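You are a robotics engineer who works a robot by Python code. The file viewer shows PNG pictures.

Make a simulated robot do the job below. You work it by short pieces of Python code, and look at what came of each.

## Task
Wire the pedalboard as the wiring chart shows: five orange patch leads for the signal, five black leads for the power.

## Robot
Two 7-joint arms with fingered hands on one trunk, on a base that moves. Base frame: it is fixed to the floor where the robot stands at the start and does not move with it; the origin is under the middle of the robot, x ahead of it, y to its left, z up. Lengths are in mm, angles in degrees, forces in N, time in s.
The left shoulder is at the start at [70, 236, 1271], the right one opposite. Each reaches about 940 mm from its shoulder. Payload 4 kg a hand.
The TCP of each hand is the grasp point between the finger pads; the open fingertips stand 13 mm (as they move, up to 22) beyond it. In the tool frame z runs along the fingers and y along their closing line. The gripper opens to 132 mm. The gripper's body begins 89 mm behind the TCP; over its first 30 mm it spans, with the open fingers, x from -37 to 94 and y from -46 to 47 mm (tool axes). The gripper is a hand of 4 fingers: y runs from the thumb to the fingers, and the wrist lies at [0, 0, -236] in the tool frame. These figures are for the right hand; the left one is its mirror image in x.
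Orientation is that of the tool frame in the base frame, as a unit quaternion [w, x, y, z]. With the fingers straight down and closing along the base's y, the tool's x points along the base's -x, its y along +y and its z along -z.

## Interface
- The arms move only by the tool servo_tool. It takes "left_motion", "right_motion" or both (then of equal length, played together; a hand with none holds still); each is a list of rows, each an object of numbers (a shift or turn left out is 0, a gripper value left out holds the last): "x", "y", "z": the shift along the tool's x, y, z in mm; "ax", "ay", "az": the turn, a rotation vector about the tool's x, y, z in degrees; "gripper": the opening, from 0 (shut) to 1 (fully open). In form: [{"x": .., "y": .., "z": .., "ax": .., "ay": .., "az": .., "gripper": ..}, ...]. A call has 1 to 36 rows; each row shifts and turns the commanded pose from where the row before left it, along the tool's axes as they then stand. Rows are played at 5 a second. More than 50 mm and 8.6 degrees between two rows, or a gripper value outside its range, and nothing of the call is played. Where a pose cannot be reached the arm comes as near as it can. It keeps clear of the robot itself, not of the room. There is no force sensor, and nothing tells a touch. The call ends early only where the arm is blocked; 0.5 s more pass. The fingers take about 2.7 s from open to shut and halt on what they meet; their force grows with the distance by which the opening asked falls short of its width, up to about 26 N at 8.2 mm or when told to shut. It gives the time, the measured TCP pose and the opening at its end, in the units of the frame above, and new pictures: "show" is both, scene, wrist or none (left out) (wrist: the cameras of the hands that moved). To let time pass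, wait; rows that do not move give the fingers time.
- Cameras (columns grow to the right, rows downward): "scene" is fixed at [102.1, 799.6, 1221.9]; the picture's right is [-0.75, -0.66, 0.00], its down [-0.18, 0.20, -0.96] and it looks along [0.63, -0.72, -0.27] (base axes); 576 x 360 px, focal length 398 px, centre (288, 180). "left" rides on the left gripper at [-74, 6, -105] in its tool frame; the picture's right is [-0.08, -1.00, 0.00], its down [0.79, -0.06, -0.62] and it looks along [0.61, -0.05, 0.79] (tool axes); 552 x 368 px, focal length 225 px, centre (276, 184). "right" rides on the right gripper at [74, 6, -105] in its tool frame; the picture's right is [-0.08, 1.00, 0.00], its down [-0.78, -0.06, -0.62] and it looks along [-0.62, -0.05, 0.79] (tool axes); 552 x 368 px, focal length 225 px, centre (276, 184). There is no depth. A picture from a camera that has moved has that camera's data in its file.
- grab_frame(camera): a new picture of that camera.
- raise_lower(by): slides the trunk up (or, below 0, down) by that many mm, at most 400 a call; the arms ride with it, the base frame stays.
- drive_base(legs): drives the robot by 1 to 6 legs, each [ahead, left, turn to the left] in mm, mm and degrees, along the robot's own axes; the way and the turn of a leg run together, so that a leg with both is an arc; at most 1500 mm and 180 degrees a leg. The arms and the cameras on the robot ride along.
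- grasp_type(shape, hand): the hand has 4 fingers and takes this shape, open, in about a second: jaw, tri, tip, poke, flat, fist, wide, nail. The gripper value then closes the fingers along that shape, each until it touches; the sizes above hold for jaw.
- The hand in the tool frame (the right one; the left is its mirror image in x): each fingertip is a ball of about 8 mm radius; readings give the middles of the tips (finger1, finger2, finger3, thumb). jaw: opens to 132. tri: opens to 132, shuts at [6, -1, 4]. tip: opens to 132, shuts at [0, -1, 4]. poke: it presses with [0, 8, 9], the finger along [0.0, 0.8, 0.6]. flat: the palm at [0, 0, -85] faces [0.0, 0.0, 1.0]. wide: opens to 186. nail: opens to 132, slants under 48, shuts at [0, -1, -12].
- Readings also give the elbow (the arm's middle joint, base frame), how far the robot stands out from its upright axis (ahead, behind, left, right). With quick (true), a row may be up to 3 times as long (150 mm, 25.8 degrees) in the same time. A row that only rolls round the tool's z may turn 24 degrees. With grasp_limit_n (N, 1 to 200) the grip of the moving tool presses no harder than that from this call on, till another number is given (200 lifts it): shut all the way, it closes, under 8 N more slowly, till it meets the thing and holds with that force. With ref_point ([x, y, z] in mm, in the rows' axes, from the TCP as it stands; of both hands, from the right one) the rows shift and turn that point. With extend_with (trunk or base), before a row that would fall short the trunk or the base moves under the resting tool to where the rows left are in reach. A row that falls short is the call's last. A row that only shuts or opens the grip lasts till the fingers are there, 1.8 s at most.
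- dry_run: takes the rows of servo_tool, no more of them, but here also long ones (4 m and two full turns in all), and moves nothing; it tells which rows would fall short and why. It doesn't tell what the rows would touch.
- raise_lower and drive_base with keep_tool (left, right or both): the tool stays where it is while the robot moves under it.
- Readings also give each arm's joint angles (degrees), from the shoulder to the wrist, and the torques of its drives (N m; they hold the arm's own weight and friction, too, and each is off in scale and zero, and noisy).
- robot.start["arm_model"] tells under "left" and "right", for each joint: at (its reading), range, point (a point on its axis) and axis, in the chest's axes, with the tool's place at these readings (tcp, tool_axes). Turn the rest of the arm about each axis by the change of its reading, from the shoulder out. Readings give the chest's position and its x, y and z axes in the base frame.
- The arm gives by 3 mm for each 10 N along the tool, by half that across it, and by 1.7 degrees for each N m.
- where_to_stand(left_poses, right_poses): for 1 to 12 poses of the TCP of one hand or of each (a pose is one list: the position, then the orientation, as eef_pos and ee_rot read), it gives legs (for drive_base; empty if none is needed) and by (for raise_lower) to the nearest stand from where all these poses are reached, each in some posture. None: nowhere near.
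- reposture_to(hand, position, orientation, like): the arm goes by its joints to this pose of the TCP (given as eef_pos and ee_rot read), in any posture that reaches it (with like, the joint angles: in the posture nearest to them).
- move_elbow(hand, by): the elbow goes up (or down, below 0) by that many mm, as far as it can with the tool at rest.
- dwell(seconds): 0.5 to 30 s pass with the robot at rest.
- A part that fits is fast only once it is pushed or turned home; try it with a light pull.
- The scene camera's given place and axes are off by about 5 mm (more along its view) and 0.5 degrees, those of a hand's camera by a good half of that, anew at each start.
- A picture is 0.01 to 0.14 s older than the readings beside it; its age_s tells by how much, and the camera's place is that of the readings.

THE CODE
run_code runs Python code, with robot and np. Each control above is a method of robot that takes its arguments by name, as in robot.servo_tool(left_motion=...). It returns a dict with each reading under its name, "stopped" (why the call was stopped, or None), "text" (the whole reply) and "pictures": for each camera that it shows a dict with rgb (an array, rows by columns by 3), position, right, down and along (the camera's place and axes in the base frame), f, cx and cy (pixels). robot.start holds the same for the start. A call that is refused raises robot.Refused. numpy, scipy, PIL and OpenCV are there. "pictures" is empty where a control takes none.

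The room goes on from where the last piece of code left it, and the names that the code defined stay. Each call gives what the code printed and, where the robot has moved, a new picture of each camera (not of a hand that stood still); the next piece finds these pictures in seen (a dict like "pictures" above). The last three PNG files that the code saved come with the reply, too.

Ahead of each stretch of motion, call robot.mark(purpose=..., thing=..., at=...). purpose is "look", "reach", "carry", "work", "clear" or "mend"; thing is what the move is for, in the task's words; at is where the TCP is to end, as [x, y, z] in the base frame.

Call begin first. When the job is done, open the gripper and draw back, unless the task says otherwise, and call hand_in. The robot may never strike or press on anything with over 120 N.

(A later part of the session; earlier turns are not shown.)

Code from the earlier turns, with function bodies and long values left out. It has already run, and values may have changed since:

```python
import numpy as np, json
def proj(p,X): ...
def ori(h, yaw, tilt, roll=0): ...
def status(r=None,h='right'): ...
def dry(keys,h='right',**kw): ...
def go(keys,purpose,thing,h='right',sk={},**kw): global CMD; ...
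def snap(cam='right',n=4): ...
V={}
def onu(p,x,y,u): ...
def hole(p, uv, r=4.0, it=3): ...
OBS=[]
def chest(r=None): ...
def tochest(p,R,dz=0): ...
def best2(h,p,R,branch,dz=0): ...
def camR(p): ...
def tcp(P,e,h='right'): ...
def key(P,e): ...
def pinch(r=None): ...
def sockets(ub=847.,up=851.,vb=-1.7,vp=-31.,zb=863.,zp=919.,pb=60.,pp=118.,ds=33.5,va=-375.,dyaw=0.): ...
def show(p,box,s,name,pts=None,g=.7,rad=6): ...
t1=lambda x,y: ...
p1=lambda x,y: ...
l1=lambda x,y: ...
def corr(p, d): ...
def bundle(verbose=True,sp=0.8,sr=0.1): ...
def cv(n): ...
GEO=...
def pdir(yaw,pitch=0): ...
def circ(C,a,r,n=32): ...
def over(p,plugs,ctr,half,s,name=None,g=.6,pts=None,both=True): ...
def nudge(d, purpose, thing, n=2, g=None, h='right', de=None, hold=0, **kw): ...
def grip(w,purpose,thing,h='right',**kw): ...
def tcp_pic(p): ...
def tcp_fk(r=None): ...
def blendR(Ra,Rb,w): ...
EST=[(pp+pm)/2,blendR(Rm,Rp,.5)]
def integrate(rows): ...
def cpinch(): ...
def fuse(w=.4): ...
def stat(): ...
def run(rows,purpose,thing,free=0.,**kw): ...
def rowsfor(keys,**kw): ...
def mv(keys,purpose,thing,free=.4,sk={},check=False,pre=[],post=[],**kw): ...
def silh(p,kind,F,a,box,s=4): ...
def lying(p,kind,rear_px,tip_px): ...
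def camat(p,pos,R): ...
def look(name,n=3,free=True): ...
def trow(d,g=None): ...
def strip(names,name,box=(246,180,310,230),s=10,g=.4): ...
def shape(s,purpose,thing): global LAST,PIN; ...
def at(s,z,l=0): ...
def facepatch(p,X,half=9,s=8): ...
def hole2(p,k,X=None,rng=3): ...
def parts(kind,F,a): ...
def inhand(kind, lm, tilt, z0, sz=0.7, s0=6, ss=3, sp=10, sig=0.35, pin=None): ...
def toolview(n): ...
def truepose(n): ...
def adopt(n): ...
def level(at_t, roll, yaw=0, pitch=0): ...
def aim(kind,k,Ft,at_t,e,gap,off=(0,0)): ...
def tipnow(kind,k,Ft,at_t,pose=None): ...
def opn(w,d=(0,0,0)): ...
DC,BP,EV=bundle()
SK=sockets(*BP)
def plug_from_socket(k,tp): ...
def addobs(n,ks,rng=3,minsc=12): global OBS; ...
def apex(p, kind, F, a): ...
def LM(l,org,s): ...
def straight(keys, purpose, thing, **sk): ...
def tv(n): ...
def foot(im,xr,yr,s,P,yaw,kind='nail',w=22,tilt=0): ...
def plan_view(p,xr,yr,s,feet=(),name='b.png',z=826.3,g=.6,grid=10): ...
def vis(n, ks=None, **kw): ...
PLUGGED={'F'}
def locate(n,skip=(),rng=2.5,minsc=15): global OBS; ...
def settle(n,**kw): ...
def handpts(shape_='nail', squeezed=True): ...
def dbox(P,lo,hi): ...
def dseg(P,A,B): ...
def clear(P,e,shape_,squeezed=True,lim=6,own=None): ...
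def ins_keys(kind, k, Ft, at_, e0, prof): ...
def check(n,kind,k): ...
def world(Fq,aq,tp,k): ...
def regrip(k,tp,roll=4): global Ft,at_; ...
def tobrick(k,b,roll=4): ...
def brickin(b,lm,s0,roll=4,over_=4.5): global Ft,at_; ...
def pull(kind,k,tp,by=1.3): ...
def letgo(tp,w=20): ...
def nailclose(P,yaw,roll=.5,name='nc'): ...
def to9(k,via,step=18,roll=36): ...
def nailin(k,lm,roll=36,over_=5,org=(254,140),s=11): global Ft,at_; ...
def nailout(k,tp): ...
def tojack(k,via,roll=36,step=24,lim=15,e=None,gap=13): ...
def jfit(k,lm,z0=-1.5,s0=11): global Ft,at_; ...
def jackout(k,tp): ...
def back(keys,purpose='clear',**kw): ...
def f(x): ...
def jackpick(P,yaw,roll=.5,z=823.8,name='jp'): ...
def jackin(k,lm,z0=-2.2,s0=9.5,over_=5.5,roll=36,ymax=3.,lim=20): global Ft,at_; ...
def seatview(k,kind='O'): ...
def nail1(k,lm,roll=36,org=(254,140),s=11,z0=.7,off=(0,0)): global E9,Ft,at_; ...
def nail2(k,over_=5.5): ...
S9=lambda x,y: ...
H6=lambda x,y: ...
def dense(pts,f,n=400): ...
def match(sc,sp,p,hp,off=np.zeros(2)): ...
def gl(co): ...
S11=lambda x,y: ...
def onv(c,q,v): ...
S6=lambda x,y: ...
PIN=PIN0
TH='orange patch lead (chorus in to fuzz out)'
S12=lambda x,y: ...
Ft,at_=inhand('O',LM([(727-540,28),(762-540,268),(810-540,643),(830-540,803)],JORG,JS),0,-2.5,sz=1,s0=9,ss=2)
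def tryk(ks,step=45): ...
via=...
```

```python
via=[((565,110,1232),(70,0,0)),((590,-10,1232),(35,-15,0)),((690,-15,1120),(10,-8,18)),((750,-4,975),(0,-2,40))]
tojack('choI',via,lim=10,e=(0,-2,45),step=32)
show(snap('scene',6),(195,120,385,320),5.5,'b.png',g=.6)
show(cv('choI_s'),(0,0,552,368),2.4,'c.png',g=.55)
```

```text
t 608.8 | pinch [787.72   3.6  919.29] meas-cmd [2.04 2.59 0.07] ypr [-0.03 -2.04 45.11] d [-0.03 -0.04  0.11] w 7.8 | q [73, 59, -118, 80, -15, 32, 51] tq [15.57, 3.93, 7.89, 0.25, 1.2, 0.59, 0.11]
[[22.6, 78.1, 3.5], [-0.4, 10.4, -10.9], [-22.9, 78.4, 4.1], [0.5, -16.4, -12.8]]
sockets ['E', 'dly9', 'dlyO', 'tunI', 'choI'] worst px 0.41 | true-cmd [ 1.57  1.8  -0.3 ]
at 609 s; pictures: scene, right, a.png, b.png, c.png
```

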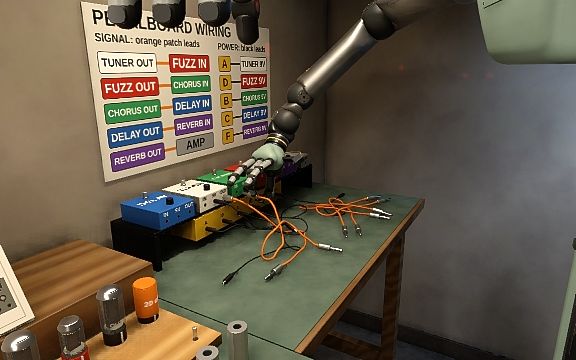

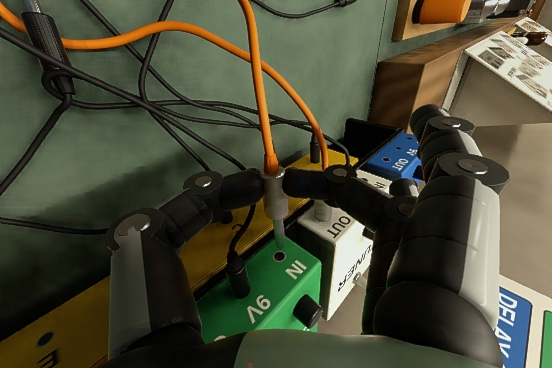

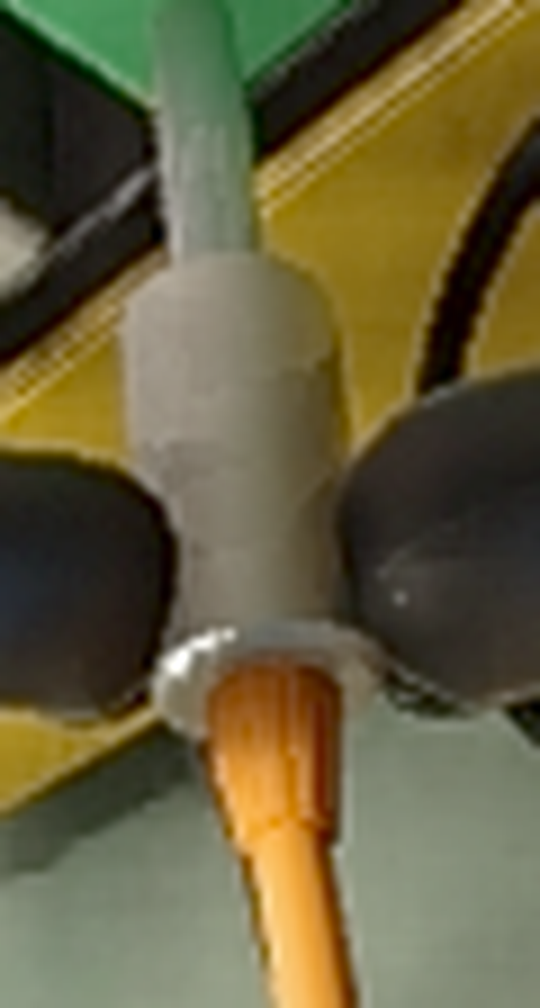

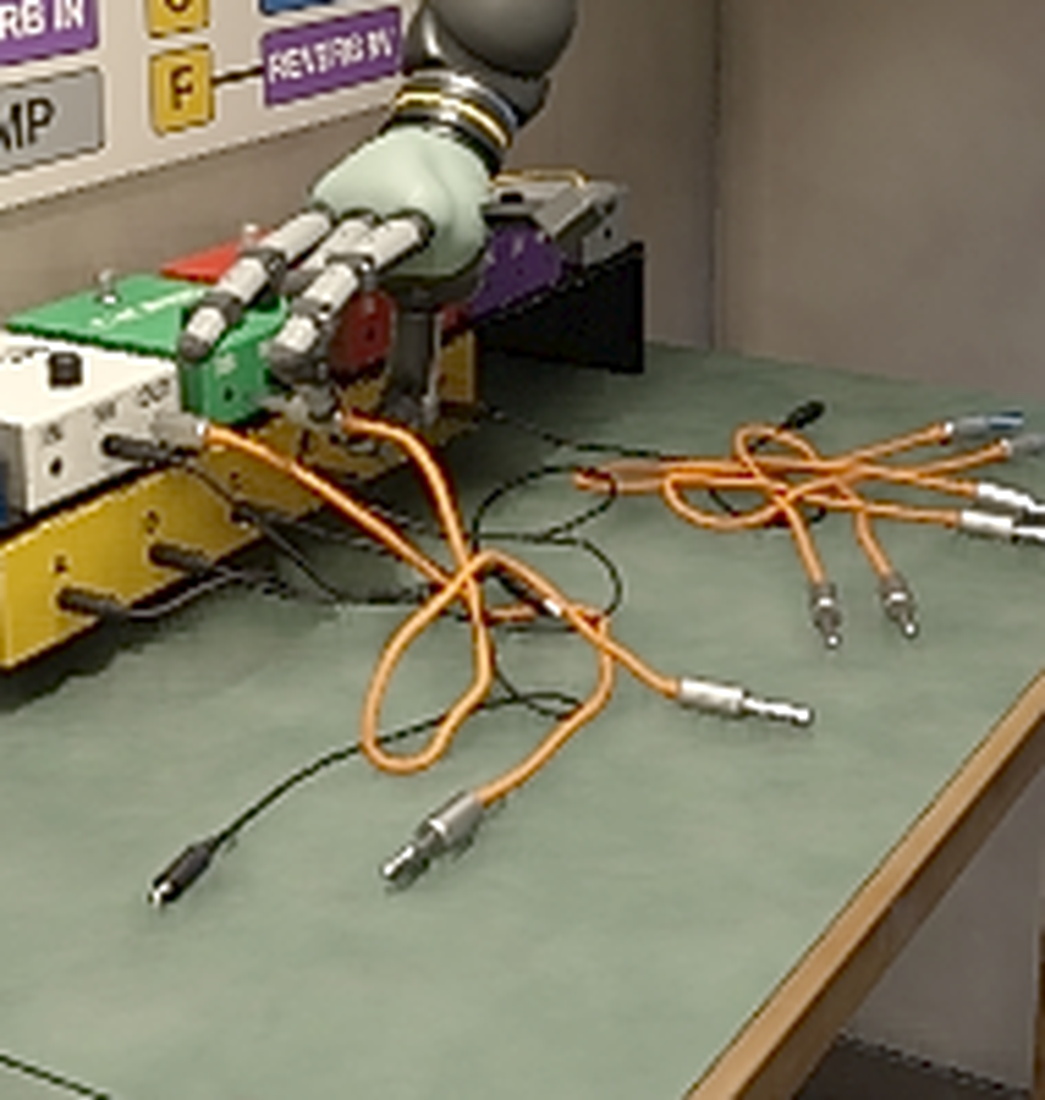

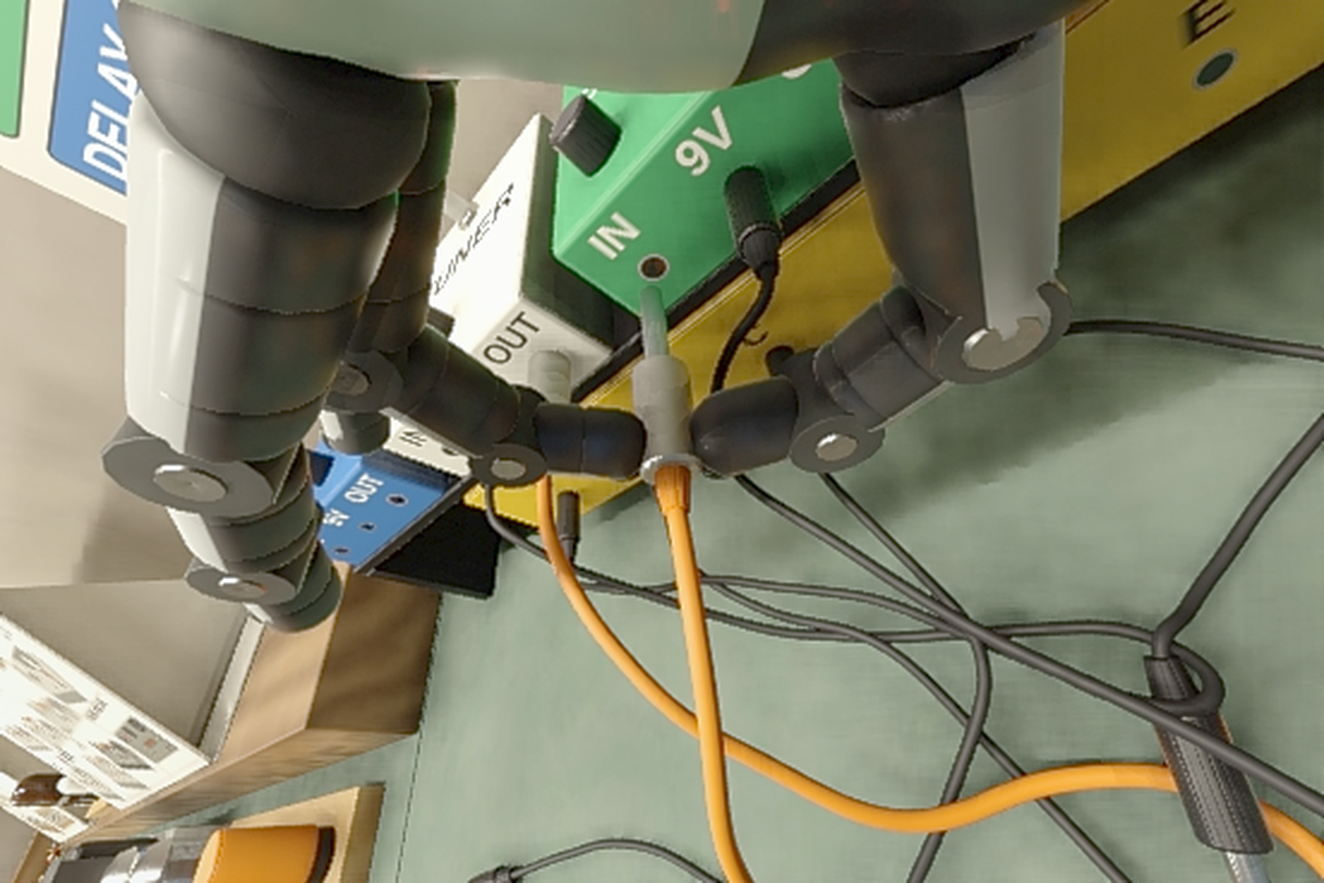

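```python
p=look('choI_s',8,free=False);tp=locate('choI_s');cam=corr(camat(V['choI_s'],*tp),DC)
show(cam,(250,100,310,222),9,'a.png',g=.6,pts={'':SK['choI']})
print([(k,(proj(cam,SK[k])-uv).round(2)) for m,k,uv in OBS if m=='choI_s'])
```

```text
sockets ['E', 'dly9', 'dlyO', 'tunI', 'choI'] worst px 0.4 | true-cmd [ 0.05 -0.02  0.02]
[('E', array([-0.04, -0.02])), ('dly9', array([-0.13,  0.1 ])), ('dlyO', array([0.01, 0.06])), ('tunI', array([ 0.31, -0.25])), ('choI', array([-0.05,  0.05]))]
at 609 s; pictures: a.png
```

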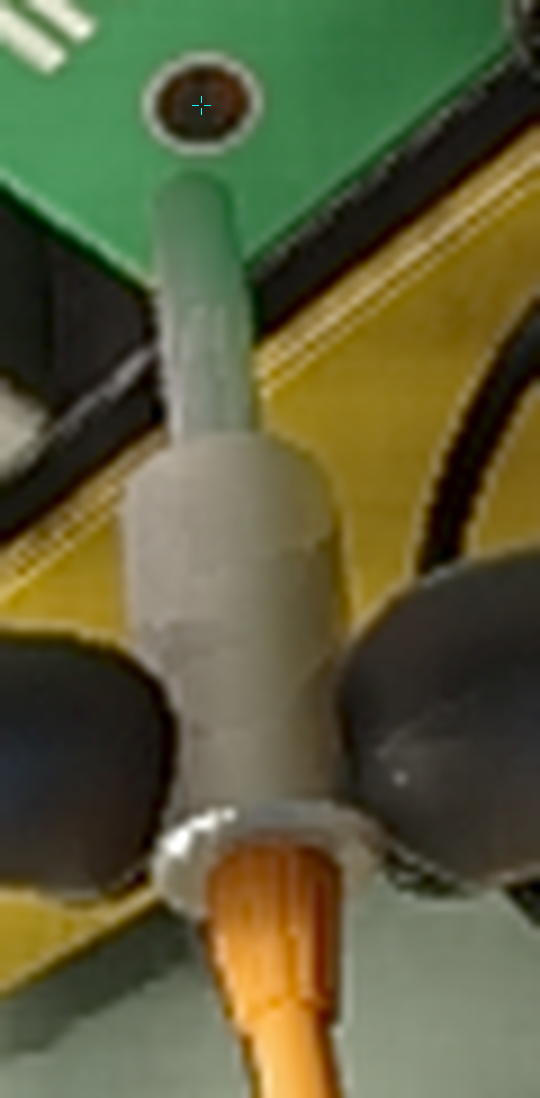

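```python
k='choI'
Ft,at_=inhand('O',LM([(193,171),(228,433),(272,842),(287,1003)],(250,100),9),0,-1.5,sz=.8,s0=7,ss=2)
e=level(at_,45);print(e)
for g in (-10,-14,-17):
    P=aim('O',k,Ft,at_,e,g);print(g,P-SK[k],end=' ');clear(P,e,'nail',own=k,lim=5)
```

```text
s,side,drop,pitch,yaw [ 6.82 -0.47 -1.93  6.59  0.99] sd [0.46 0.12 0.7  0.53 0.24] res [ 0.1 -0.1 -0.1  0.4 -0.1 -0.2  0.1 -0. ]
(np.float64(-1.3899157911029472), np.float64(-7.574799797359562), 45)
-10 [-40.18   1.7   -1.03] clear: {'palm/cho': 1.6}
-14 [-36.18   1.7   -1.03] clear: {'palm/cho': 1.4, 'thumb/plug cho9': 4.3}
-17 [-33.18   1.7   -1.03] clear: {'palm/cho': 1.4, 'thumb/plug cho9': 4.1}
at 609 s; pictures: none, as the robot has not moved
```

```python
e=level(at_,43)
keys=ins_keys('O',k,Ft,at_,e,[(8,0,0,1),(4,0,0,1),(1.2,0,0,1),(-1.2,0,0,1),(-3.7,0,0,1),(-7,0,0,0),(-11,0,1,0),(-14.5,0,2,0),(-17,0,3,0)])
r=straight(keys,'work',TH)
tp=check('choI_mid','O',k);print('pinch-socket',tp[0]+tp[1]@PIN-SK[k])
strip(['choI_s','choI_mid'],'a.png',box=(240,100,350,232),s=6.5,g=.55)
show(snap('scene',6),(215,160,315,250),11,'b.png',g=.6)
```

```text
t 611.1 | pinch [809.75   0.96 919.8 ] meas-cmd [-5.67 -0.91 -0.47] ypr [-1.5  -4.41 43.01] d [-0.16  0.1   0.01] w 7.8 | q [77, 56, -120, 74, -17, 36, 53] tq [19.53, 4.93, 9.4, -3.77, 2.07, -0.75, 0.02]
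sockets ['E', 'dly9', 'dlyO', 'tunI'] worst px 0.07 | true-cmd [-4.71 -0.78 -0.34]
tip-socket [12.1 -2.6  1.5]
pinch-socket [-37.9    0.87  -1.43]
at 611 s; pictures: scene, right, a.png, b.png
```

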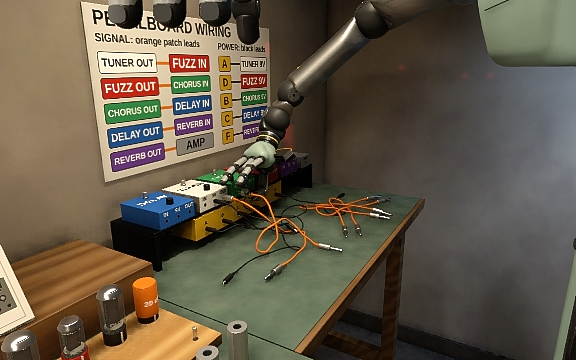

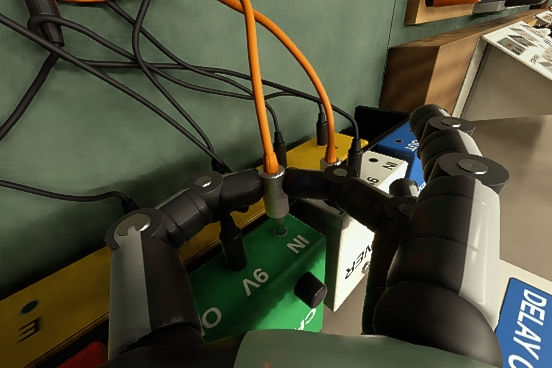

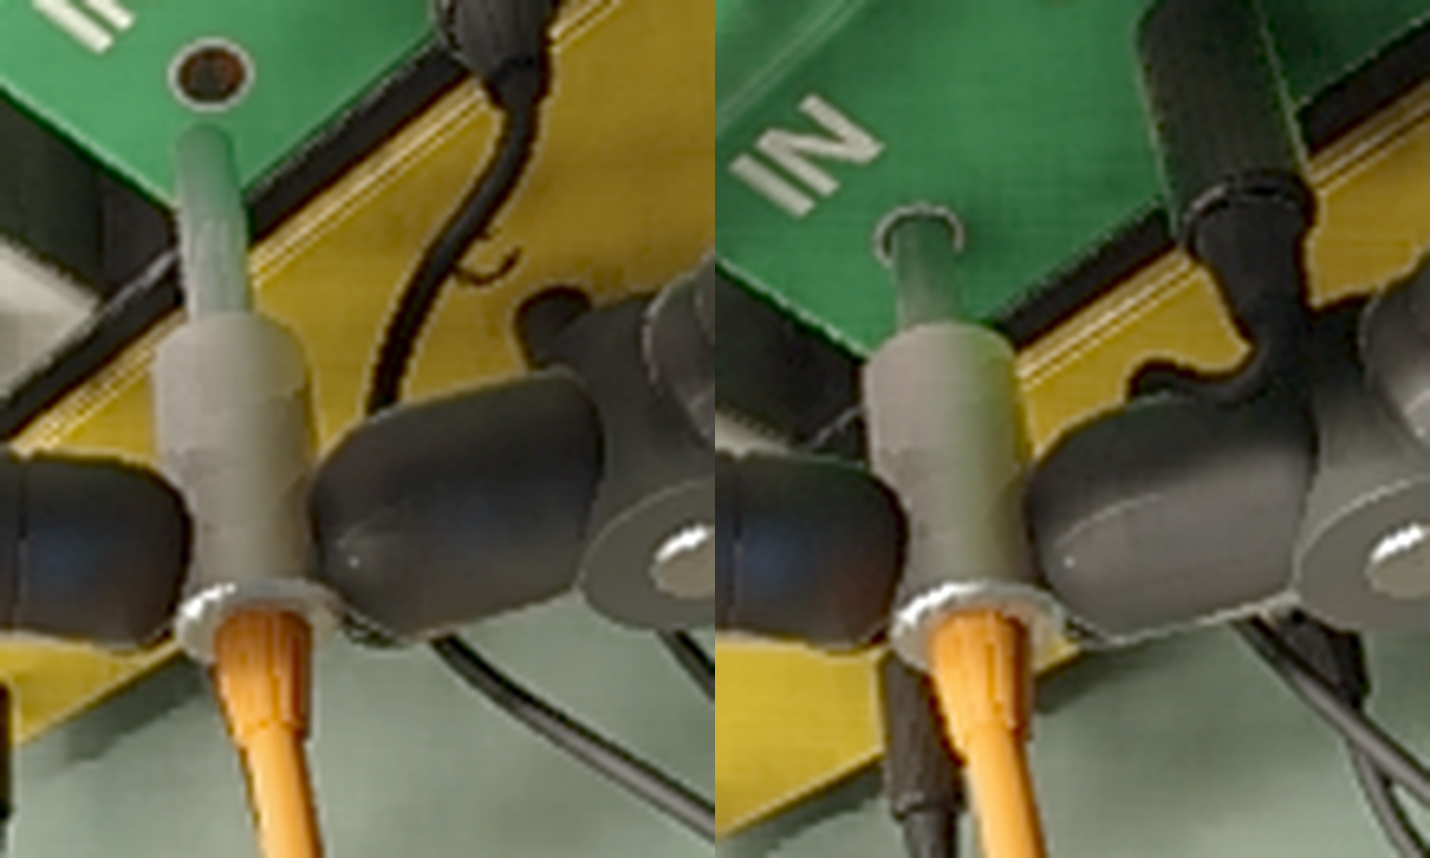

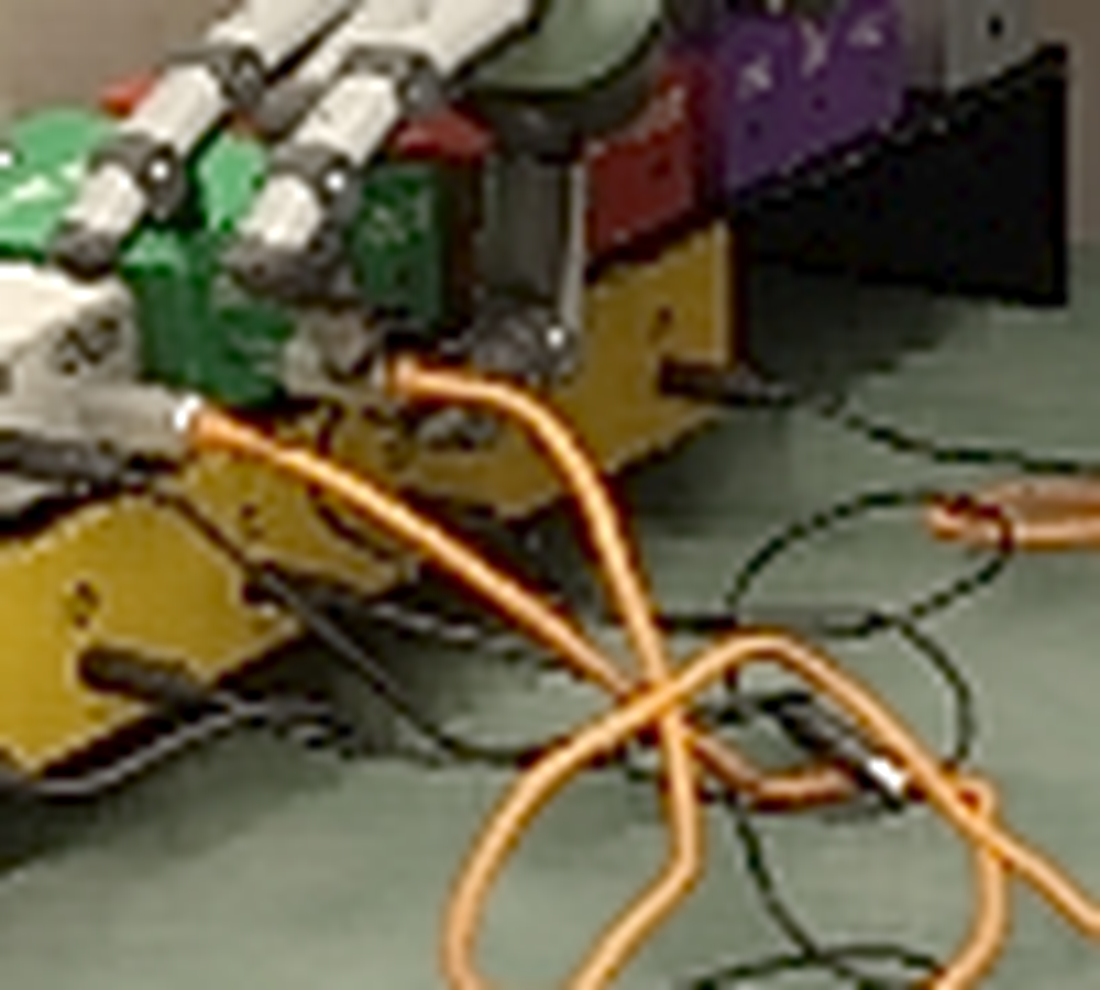

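```python
def setplug(s,side,drop,kind='O'):
    global Ft,at_
    Rt=ori('right',0,0).T;Ft=PIN+Rt@np.array([GEO[kind]['L']-s,side,-drop]);at_=Rt@np.array([1.,0,0])
dep=tipnow('O',k,Ft,at_,tp)[0]
d=tp[0]-EST[0]
r=run([trow(d*.9,22),dict(x=0.)],'work',TH,grasp_limit_n=200)
setplug(-8.5,-.8,-2.6);eb=(0,2,48)
clear(aim('O',k,Ft,at_,eb,-31),eb,'nail',own=k,lim=7)
Pb=aim('O',k,Ft,at_,eb,-dep)
r=straight([((cpinch()+Pb)/2,(-.7,-1,45.5)),(Pb,eb)],'work',TH)
p=look('choI_b',4,free=False);tp=locate('choI_b',skip=(k,));cam=corr(camat(V['choI_b'],*tp),DC)
over(cam,[('O',SK[k]+[dep-29.8,0,0],np.array([1.,0,0]))],np.array([285,165]),(45,62),8,'a.png',g=.55)
```

```text
t 612.0 | pinch [809.31  -0.69 920.51] meas-cmd [-1.86 -1.86  0.54] ypr [-1.44 -4.27 43.01] d [-0.1   0.24  0.01] w 19.4 | q [77, 56, -120, 75, -17, 35, 53] tq [17.36, 4.45, 7.54, -1.23, 1.07, 0.37, 0.04]
clear: {'palm/cho': 3.2, 'palm/fuz': 6.2}
t 613.0 | pinch [793.55   2.34 919.2 ] meas-cmd [-1.76 -1.97  0.41] ypr [ 0.11  2.42 47.78] d [ 0.11  0.42 -0.22] w 23.1 | q [72, 61, -118, 81, -8, 29, 52] tq [14.55, 4.38, 7.4, 0.03, 1.32, 0.63, 0.08]
sockets ['E', 'dly9', 'dlyO', 'tunI'] worst px 0.29 | true-cmd [-0.85 -1.95  0.57]
box (240, 103, 330, 227) s 8
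at 613 s; pictures: scene, right, a.png
```

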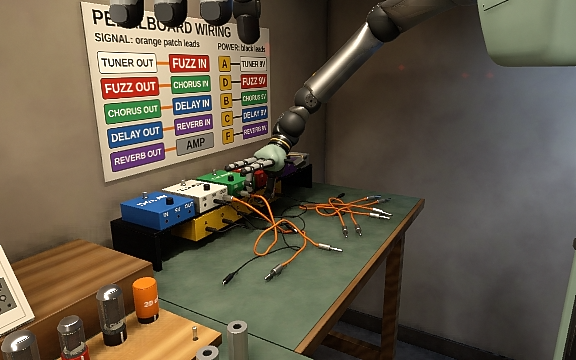

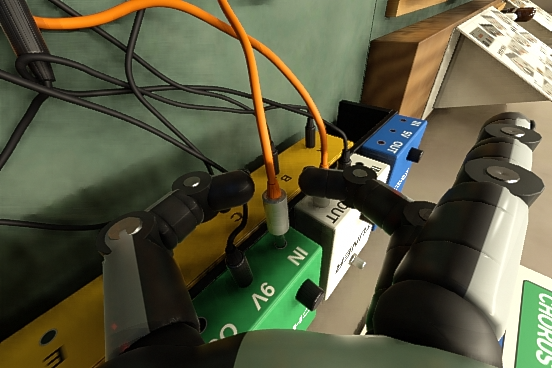

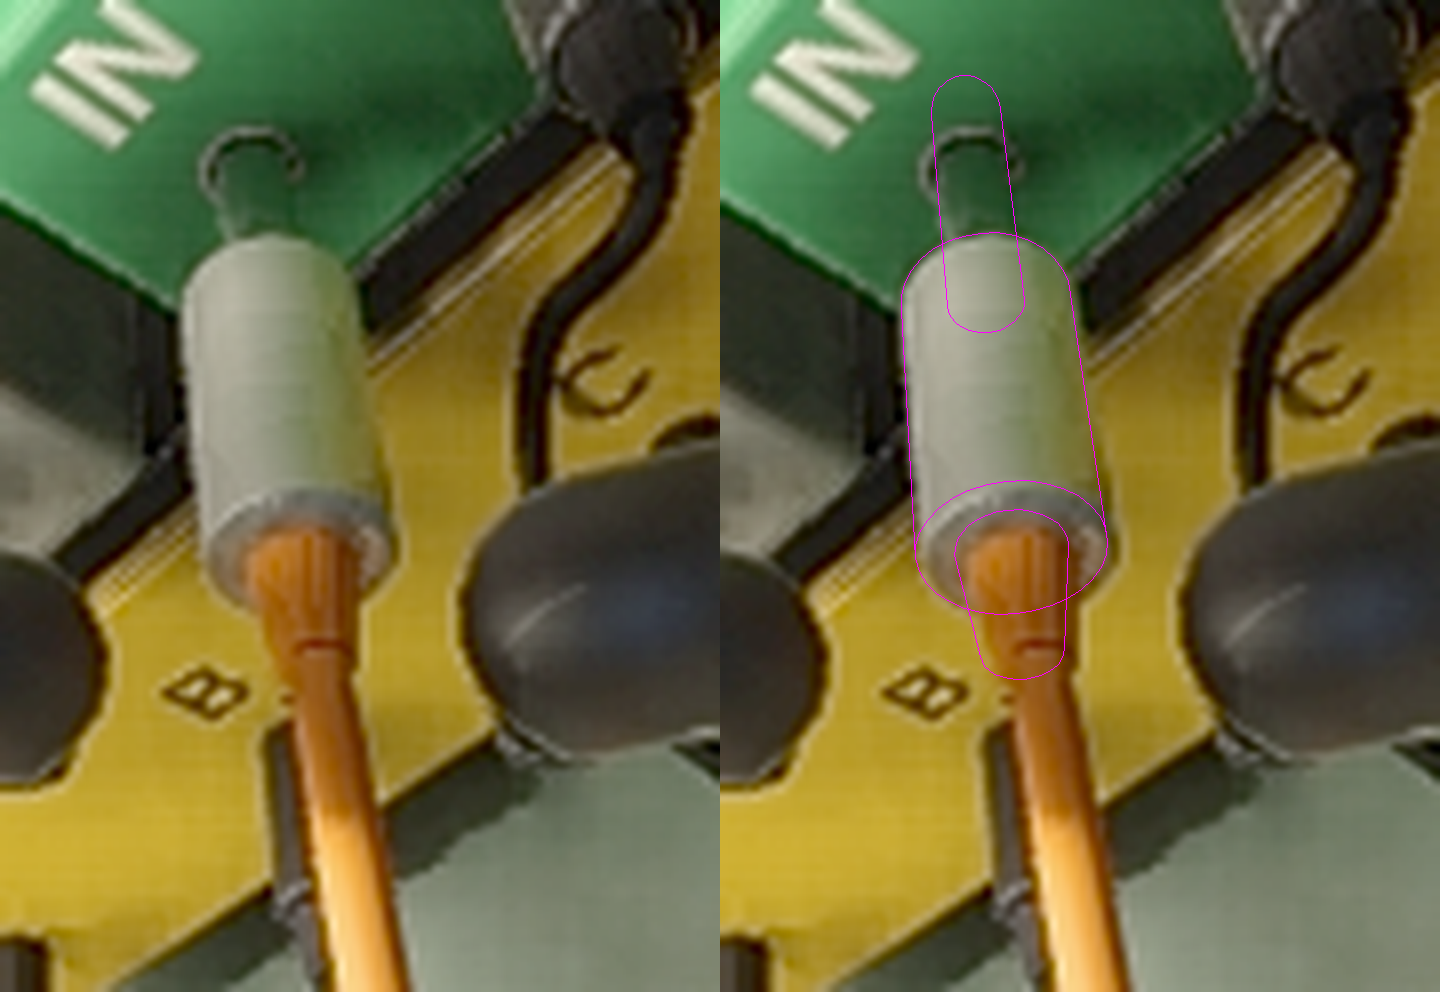

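```python
EST[0]=tp[0].copy();EST[1]=tp[1].copy()
Pb=aim('O',k,Ft,at_,eb,-dep,(0,-.7))
r=straight([(Pb,eb)],'work',TH,grasp_limit_n=12)
r=run([dict(gripper=0.),dict(x=0.)],'work',TH,grasp_limit_n=12);print(r['right_fingertips'])
look('choI_b2',3,free=False)
keys=[(aim('O',k,Ft,at_,eb,g),eb) for g in (-15.5,-19.5,-23.5,-27,-30.5,-33.5,-36,-36)]
r=straight(keys,'work',TH,grasp_limit_n=16);print(r['right_fingertips'])
tp=check('choI_in','O',k);print('pinch-socket',tp[0]+tp[1]@PIN-SK[k])
strip(['choI_b2','choI_in'],'a.png',box=(240,100,350,232),s=6.5,g=.55)
```

```text
t 613.7 | pinch [794.43   4.07 918.24] meas-cmd [-0.91 -0.2   0.21] ypr [-0.18  1.97 48.33] d [-0.18 -0.03  0.33] w 23.5 | q [71, 61, -117, 81, -8, 30, 53] tq [14.67, 4.72, 7.71, 0.02, 1.15, 0.59, 0.12]
t 615.8 | pinch [794.21   4.52 917.14] meas-cmd [-1.13  0.25 -0.89] ypr [-0.18  1.97 48.33] d [-0.18 -0.03  0.33] w 1.5 | q [71, 61, -117, 81, -8, 30, 53] tq [15.38, 5.29, 7.48, 0.12, 1.38, 0.48, 0.03]
[[23.2, 88.7, -1.2], [-0.6, 5.6, -10.6], [-23.1, 88.0, -0.8], [-0.8, -11.6, -13.0]]
t 617.7 | pinch [812.17   5.53 916.76] meas-cmd [-7.11  1.25 -1.99] ypr [-0.43  1.46 48.1 ] d [-0.43 -0.54  0.1 ] w 1.7 | q [71, 58, -116, 76, -9, 33, 53] tq [20.61, 6.16, 11.2, -4.0, 3.12, -1.37, -0.02]
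[[23.3, 83.1, 2.4], [0.7, 6.7, -11.3], [-22.5, 79.1, 3.7], [-0.8, -11.6, -13.0]]
sockets ['E', 'dlyI', 'dly9', 'dlyO', 'tunI'] worst px 0.09 | true-cmd [-6.28  1.62 -2.04]
tip-socket [29.78  1.64 -2.54]
pinch-socket [-35.61   5.7   -4.65]
at 618 s; pictures: scene, right, a.png
```

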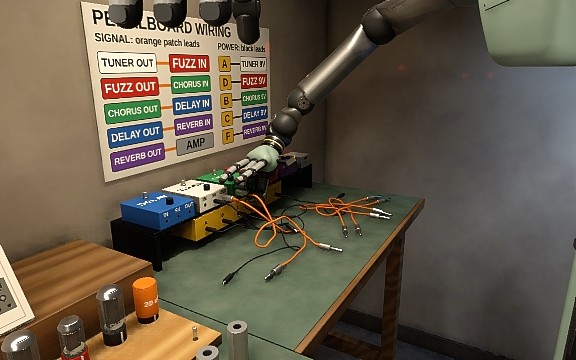

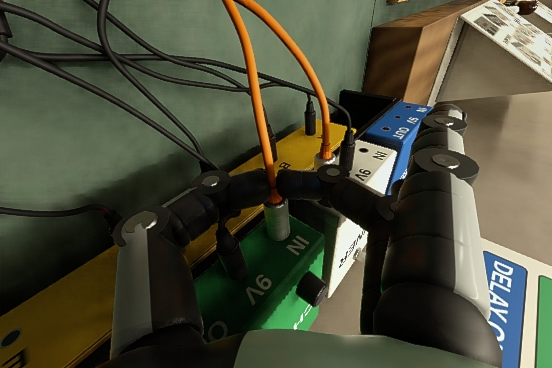

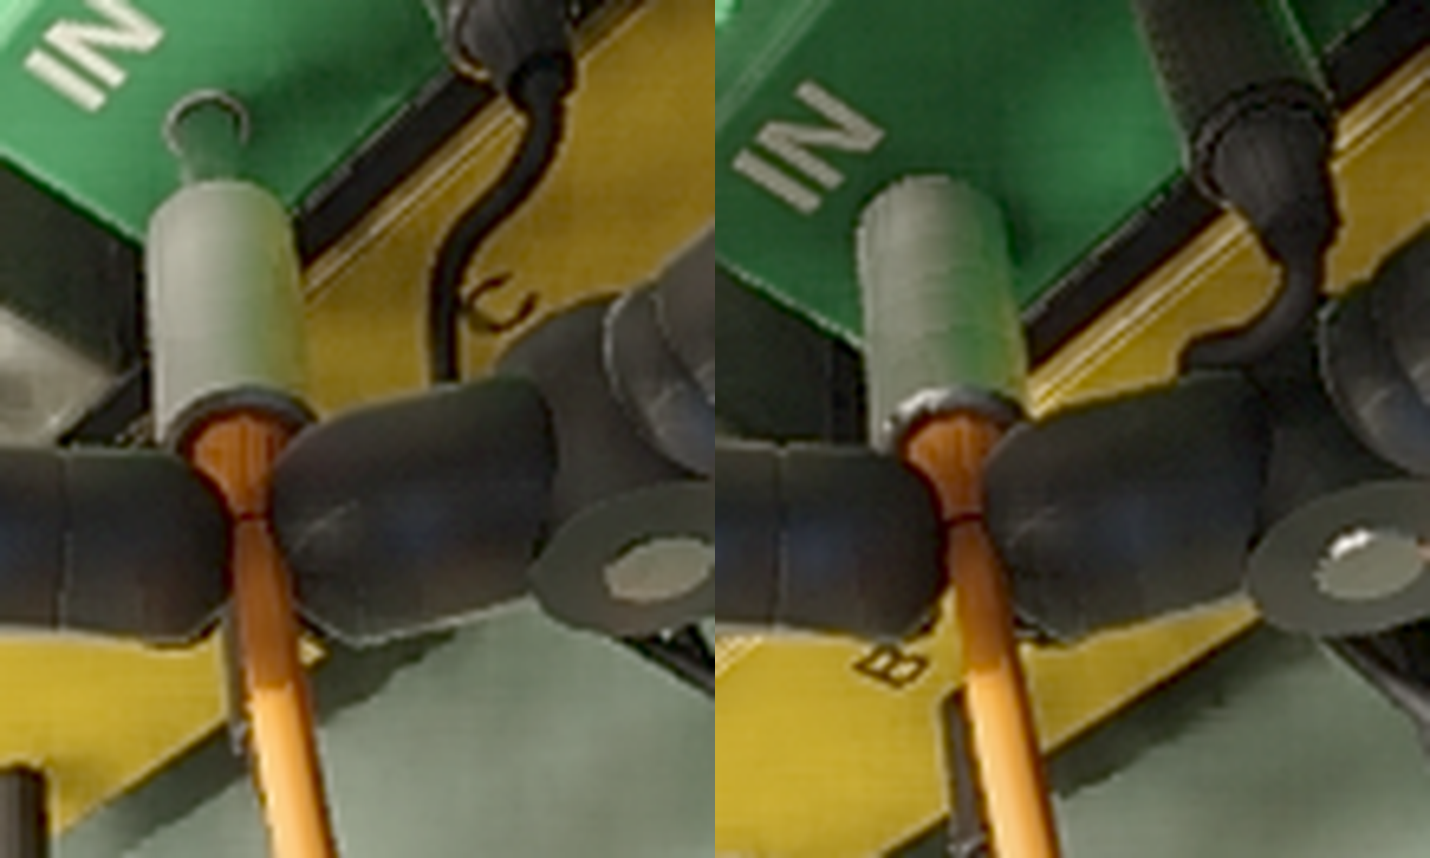

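```python
cam=corr(camat(V['choI_in'],*tp),DC)
over(cam,[('O',SK[k],np.array([1.,0,0]))],np.array([280,155]),(26,40),10,'c.png',g=.55)
tp=pull('O',k,tp,by=1.2)
d=tp[0]-EST[0]
r=run([trow(d*.9,22),dict(x=0.),dict(x=0.)],'clear',TH,grasp_limit_n=200)
P0=cpinch();up=-EST[1][:,2]
r=mv([(P0+[-18,0,0]+2*up,eb),(P0+[-34,0,0]+24*up,eb),(P0+[-52,0,14]+48*up,(0,4,38))],'clear',TH,step=16,g=34/132,gspan=(.3,.6),check=True)
p=look('choI_free',4,free=False);tp=locate('choI_free',skip=(k,));cam=corr(camat(V['choI_free'],*tp),DC)
over(cam,[('O',SK[k],np.array([1.,0,0])),('K',SK['cho9'],np.array([1.,0,0]))],SK[k]+[-15,-12,0],(40,36),9,'a.png',g=.55)
show(snap('scene',6),(195,140,385,320),5.5,'b.png',g=.6)
```

```text
box (254, 115, 306, 195) s 10
t 618.3 | pinch [811.12   5.52 916.15] meas-cmd [-0.65  0.1  -1.16] ypr [-0.42  1.72 48.24] d [-0.42 -0.28  0.24] w 1.8 | q [71, 59, -116, 77, -9, 32, 53] tq [16.8, 4.79, 7.91, 0.14, 1.58, 0.32, -0.01]
sockets ['E', 'dlyI', 'dly9', 'dlyO', 'tunI'] worst px 0.21 | true-cmd [ 0.52  0.98 -0.78]
tip-socket [29.06  1.95 -2.48]
t 619.4 | pinch [812.76   7.64 915.84] meas-cmd [ 0.51  1.35 -0.76] ypr [-0.25  1.81 48.34] d [-0.25 -0.19  0.34] w 21.7 | q [71, 58, -116, 76, -9, 32, 53] tq [15.69, 4.99, 7.25, -0.34, 1.24, 0.57, 0.05]
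t 621.3 | pinch [760.08 -28.75 962.41] meas-cmd [ 1.54  0.58 -0.31] ypr [ 0.08  4.32 38.07] d [0.08 0.32 0.07] w 31.5 | q [83, 71, -120, 99, -23, 15, 50] tq [13.0, 1.95, 8.33, 0.54, 1.05, 0.46, 0.08]
sockets ['dlyO', 'tunI', 'choO'] worst px 0.07 | true-cmd [-0.25  1.19 -0.64]
box (244, 119, 324, 191) s 9
at 621 s; pictures: scene, right, c.png, a.png, b.png
```

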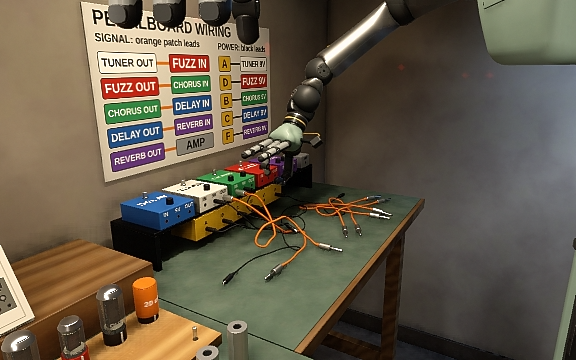

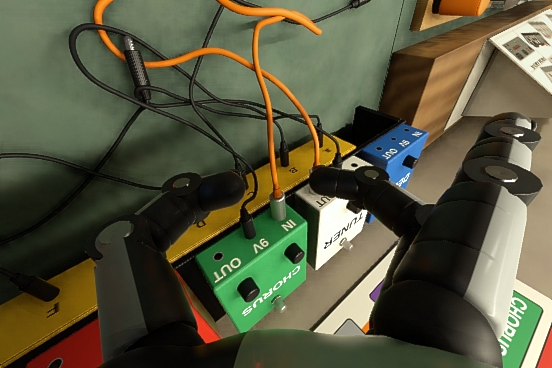

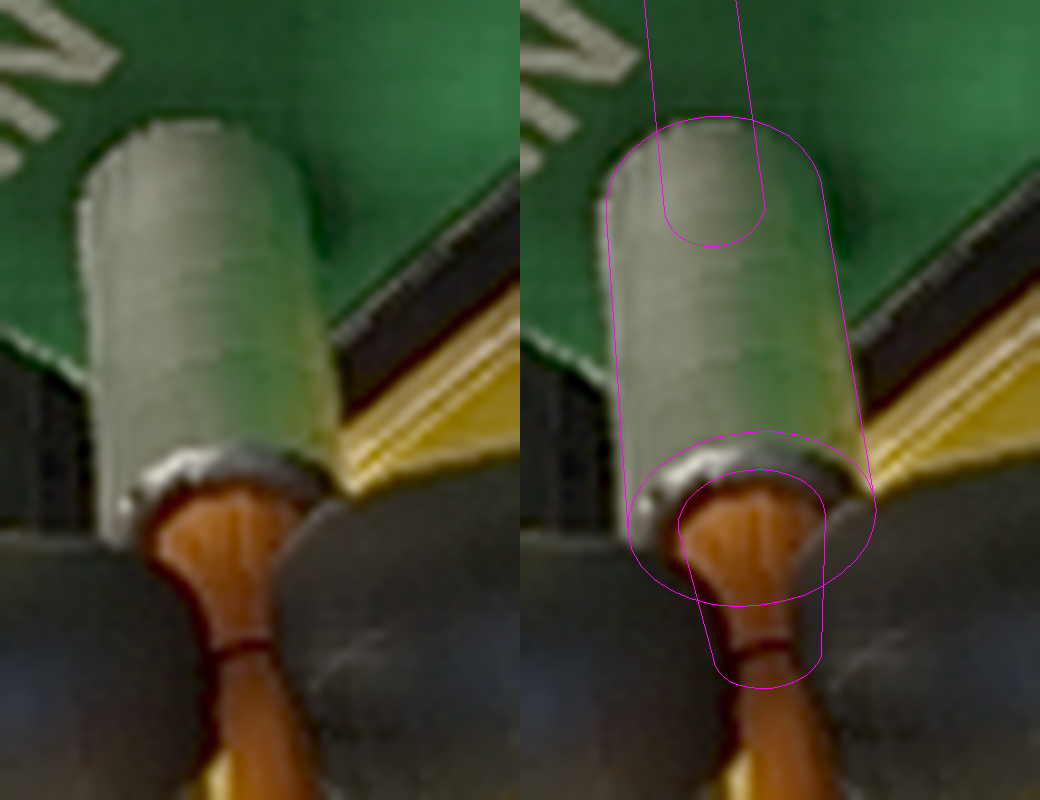

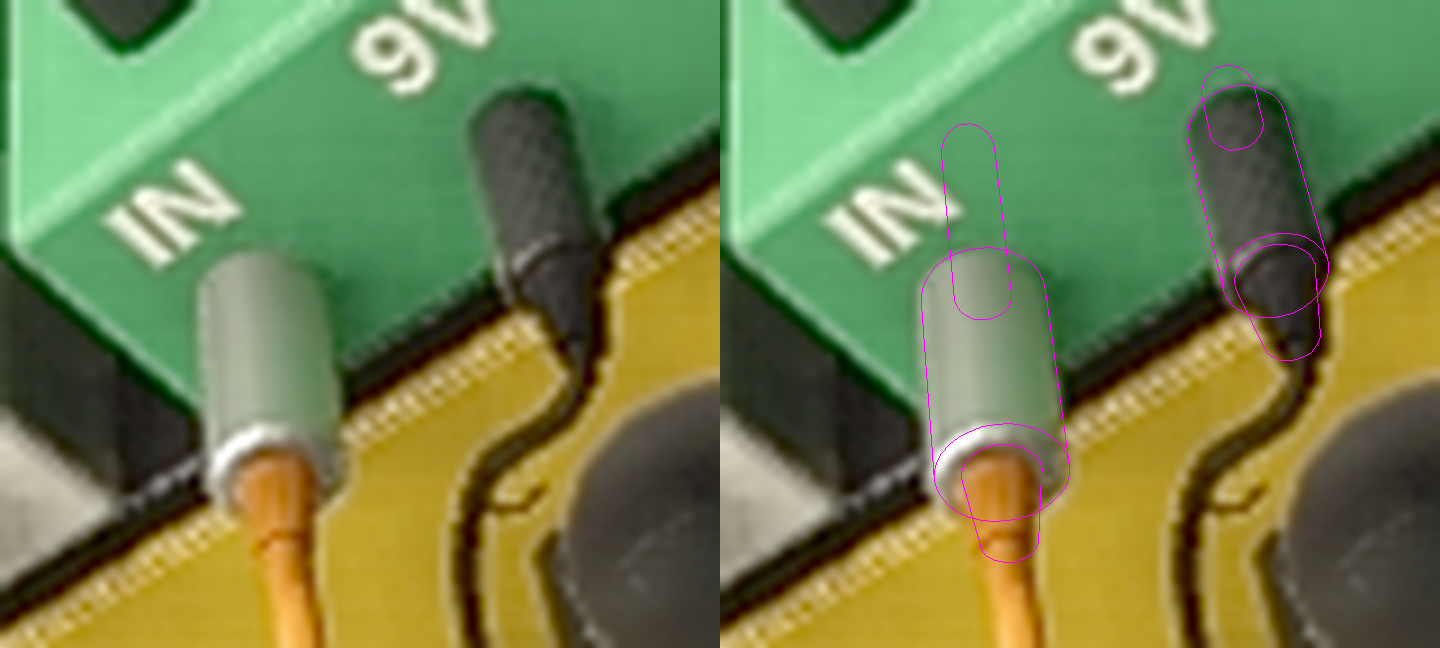

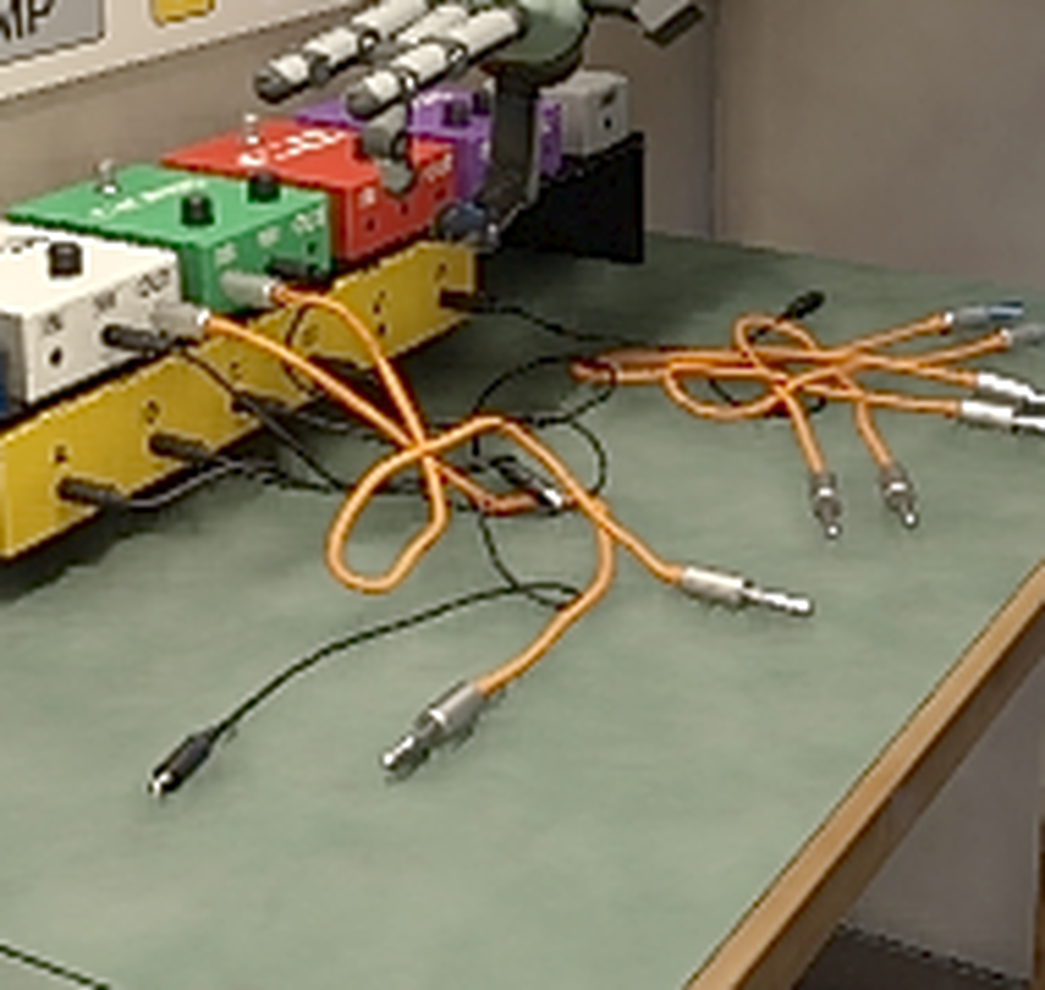

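```python
PLUGGED.add('choI')
p=look('t1',10,free=False);cam=corr(camat(V['t1'],*tp),DC)
show(cam,(230,200,552,368),4.6,'a.png',g=.5)
sc=snap('scene',12);show(sc,(245,200,325,260),17,'b.png',g=.55)
```

```text
at 621 s; pictures: a.png, b.png
```

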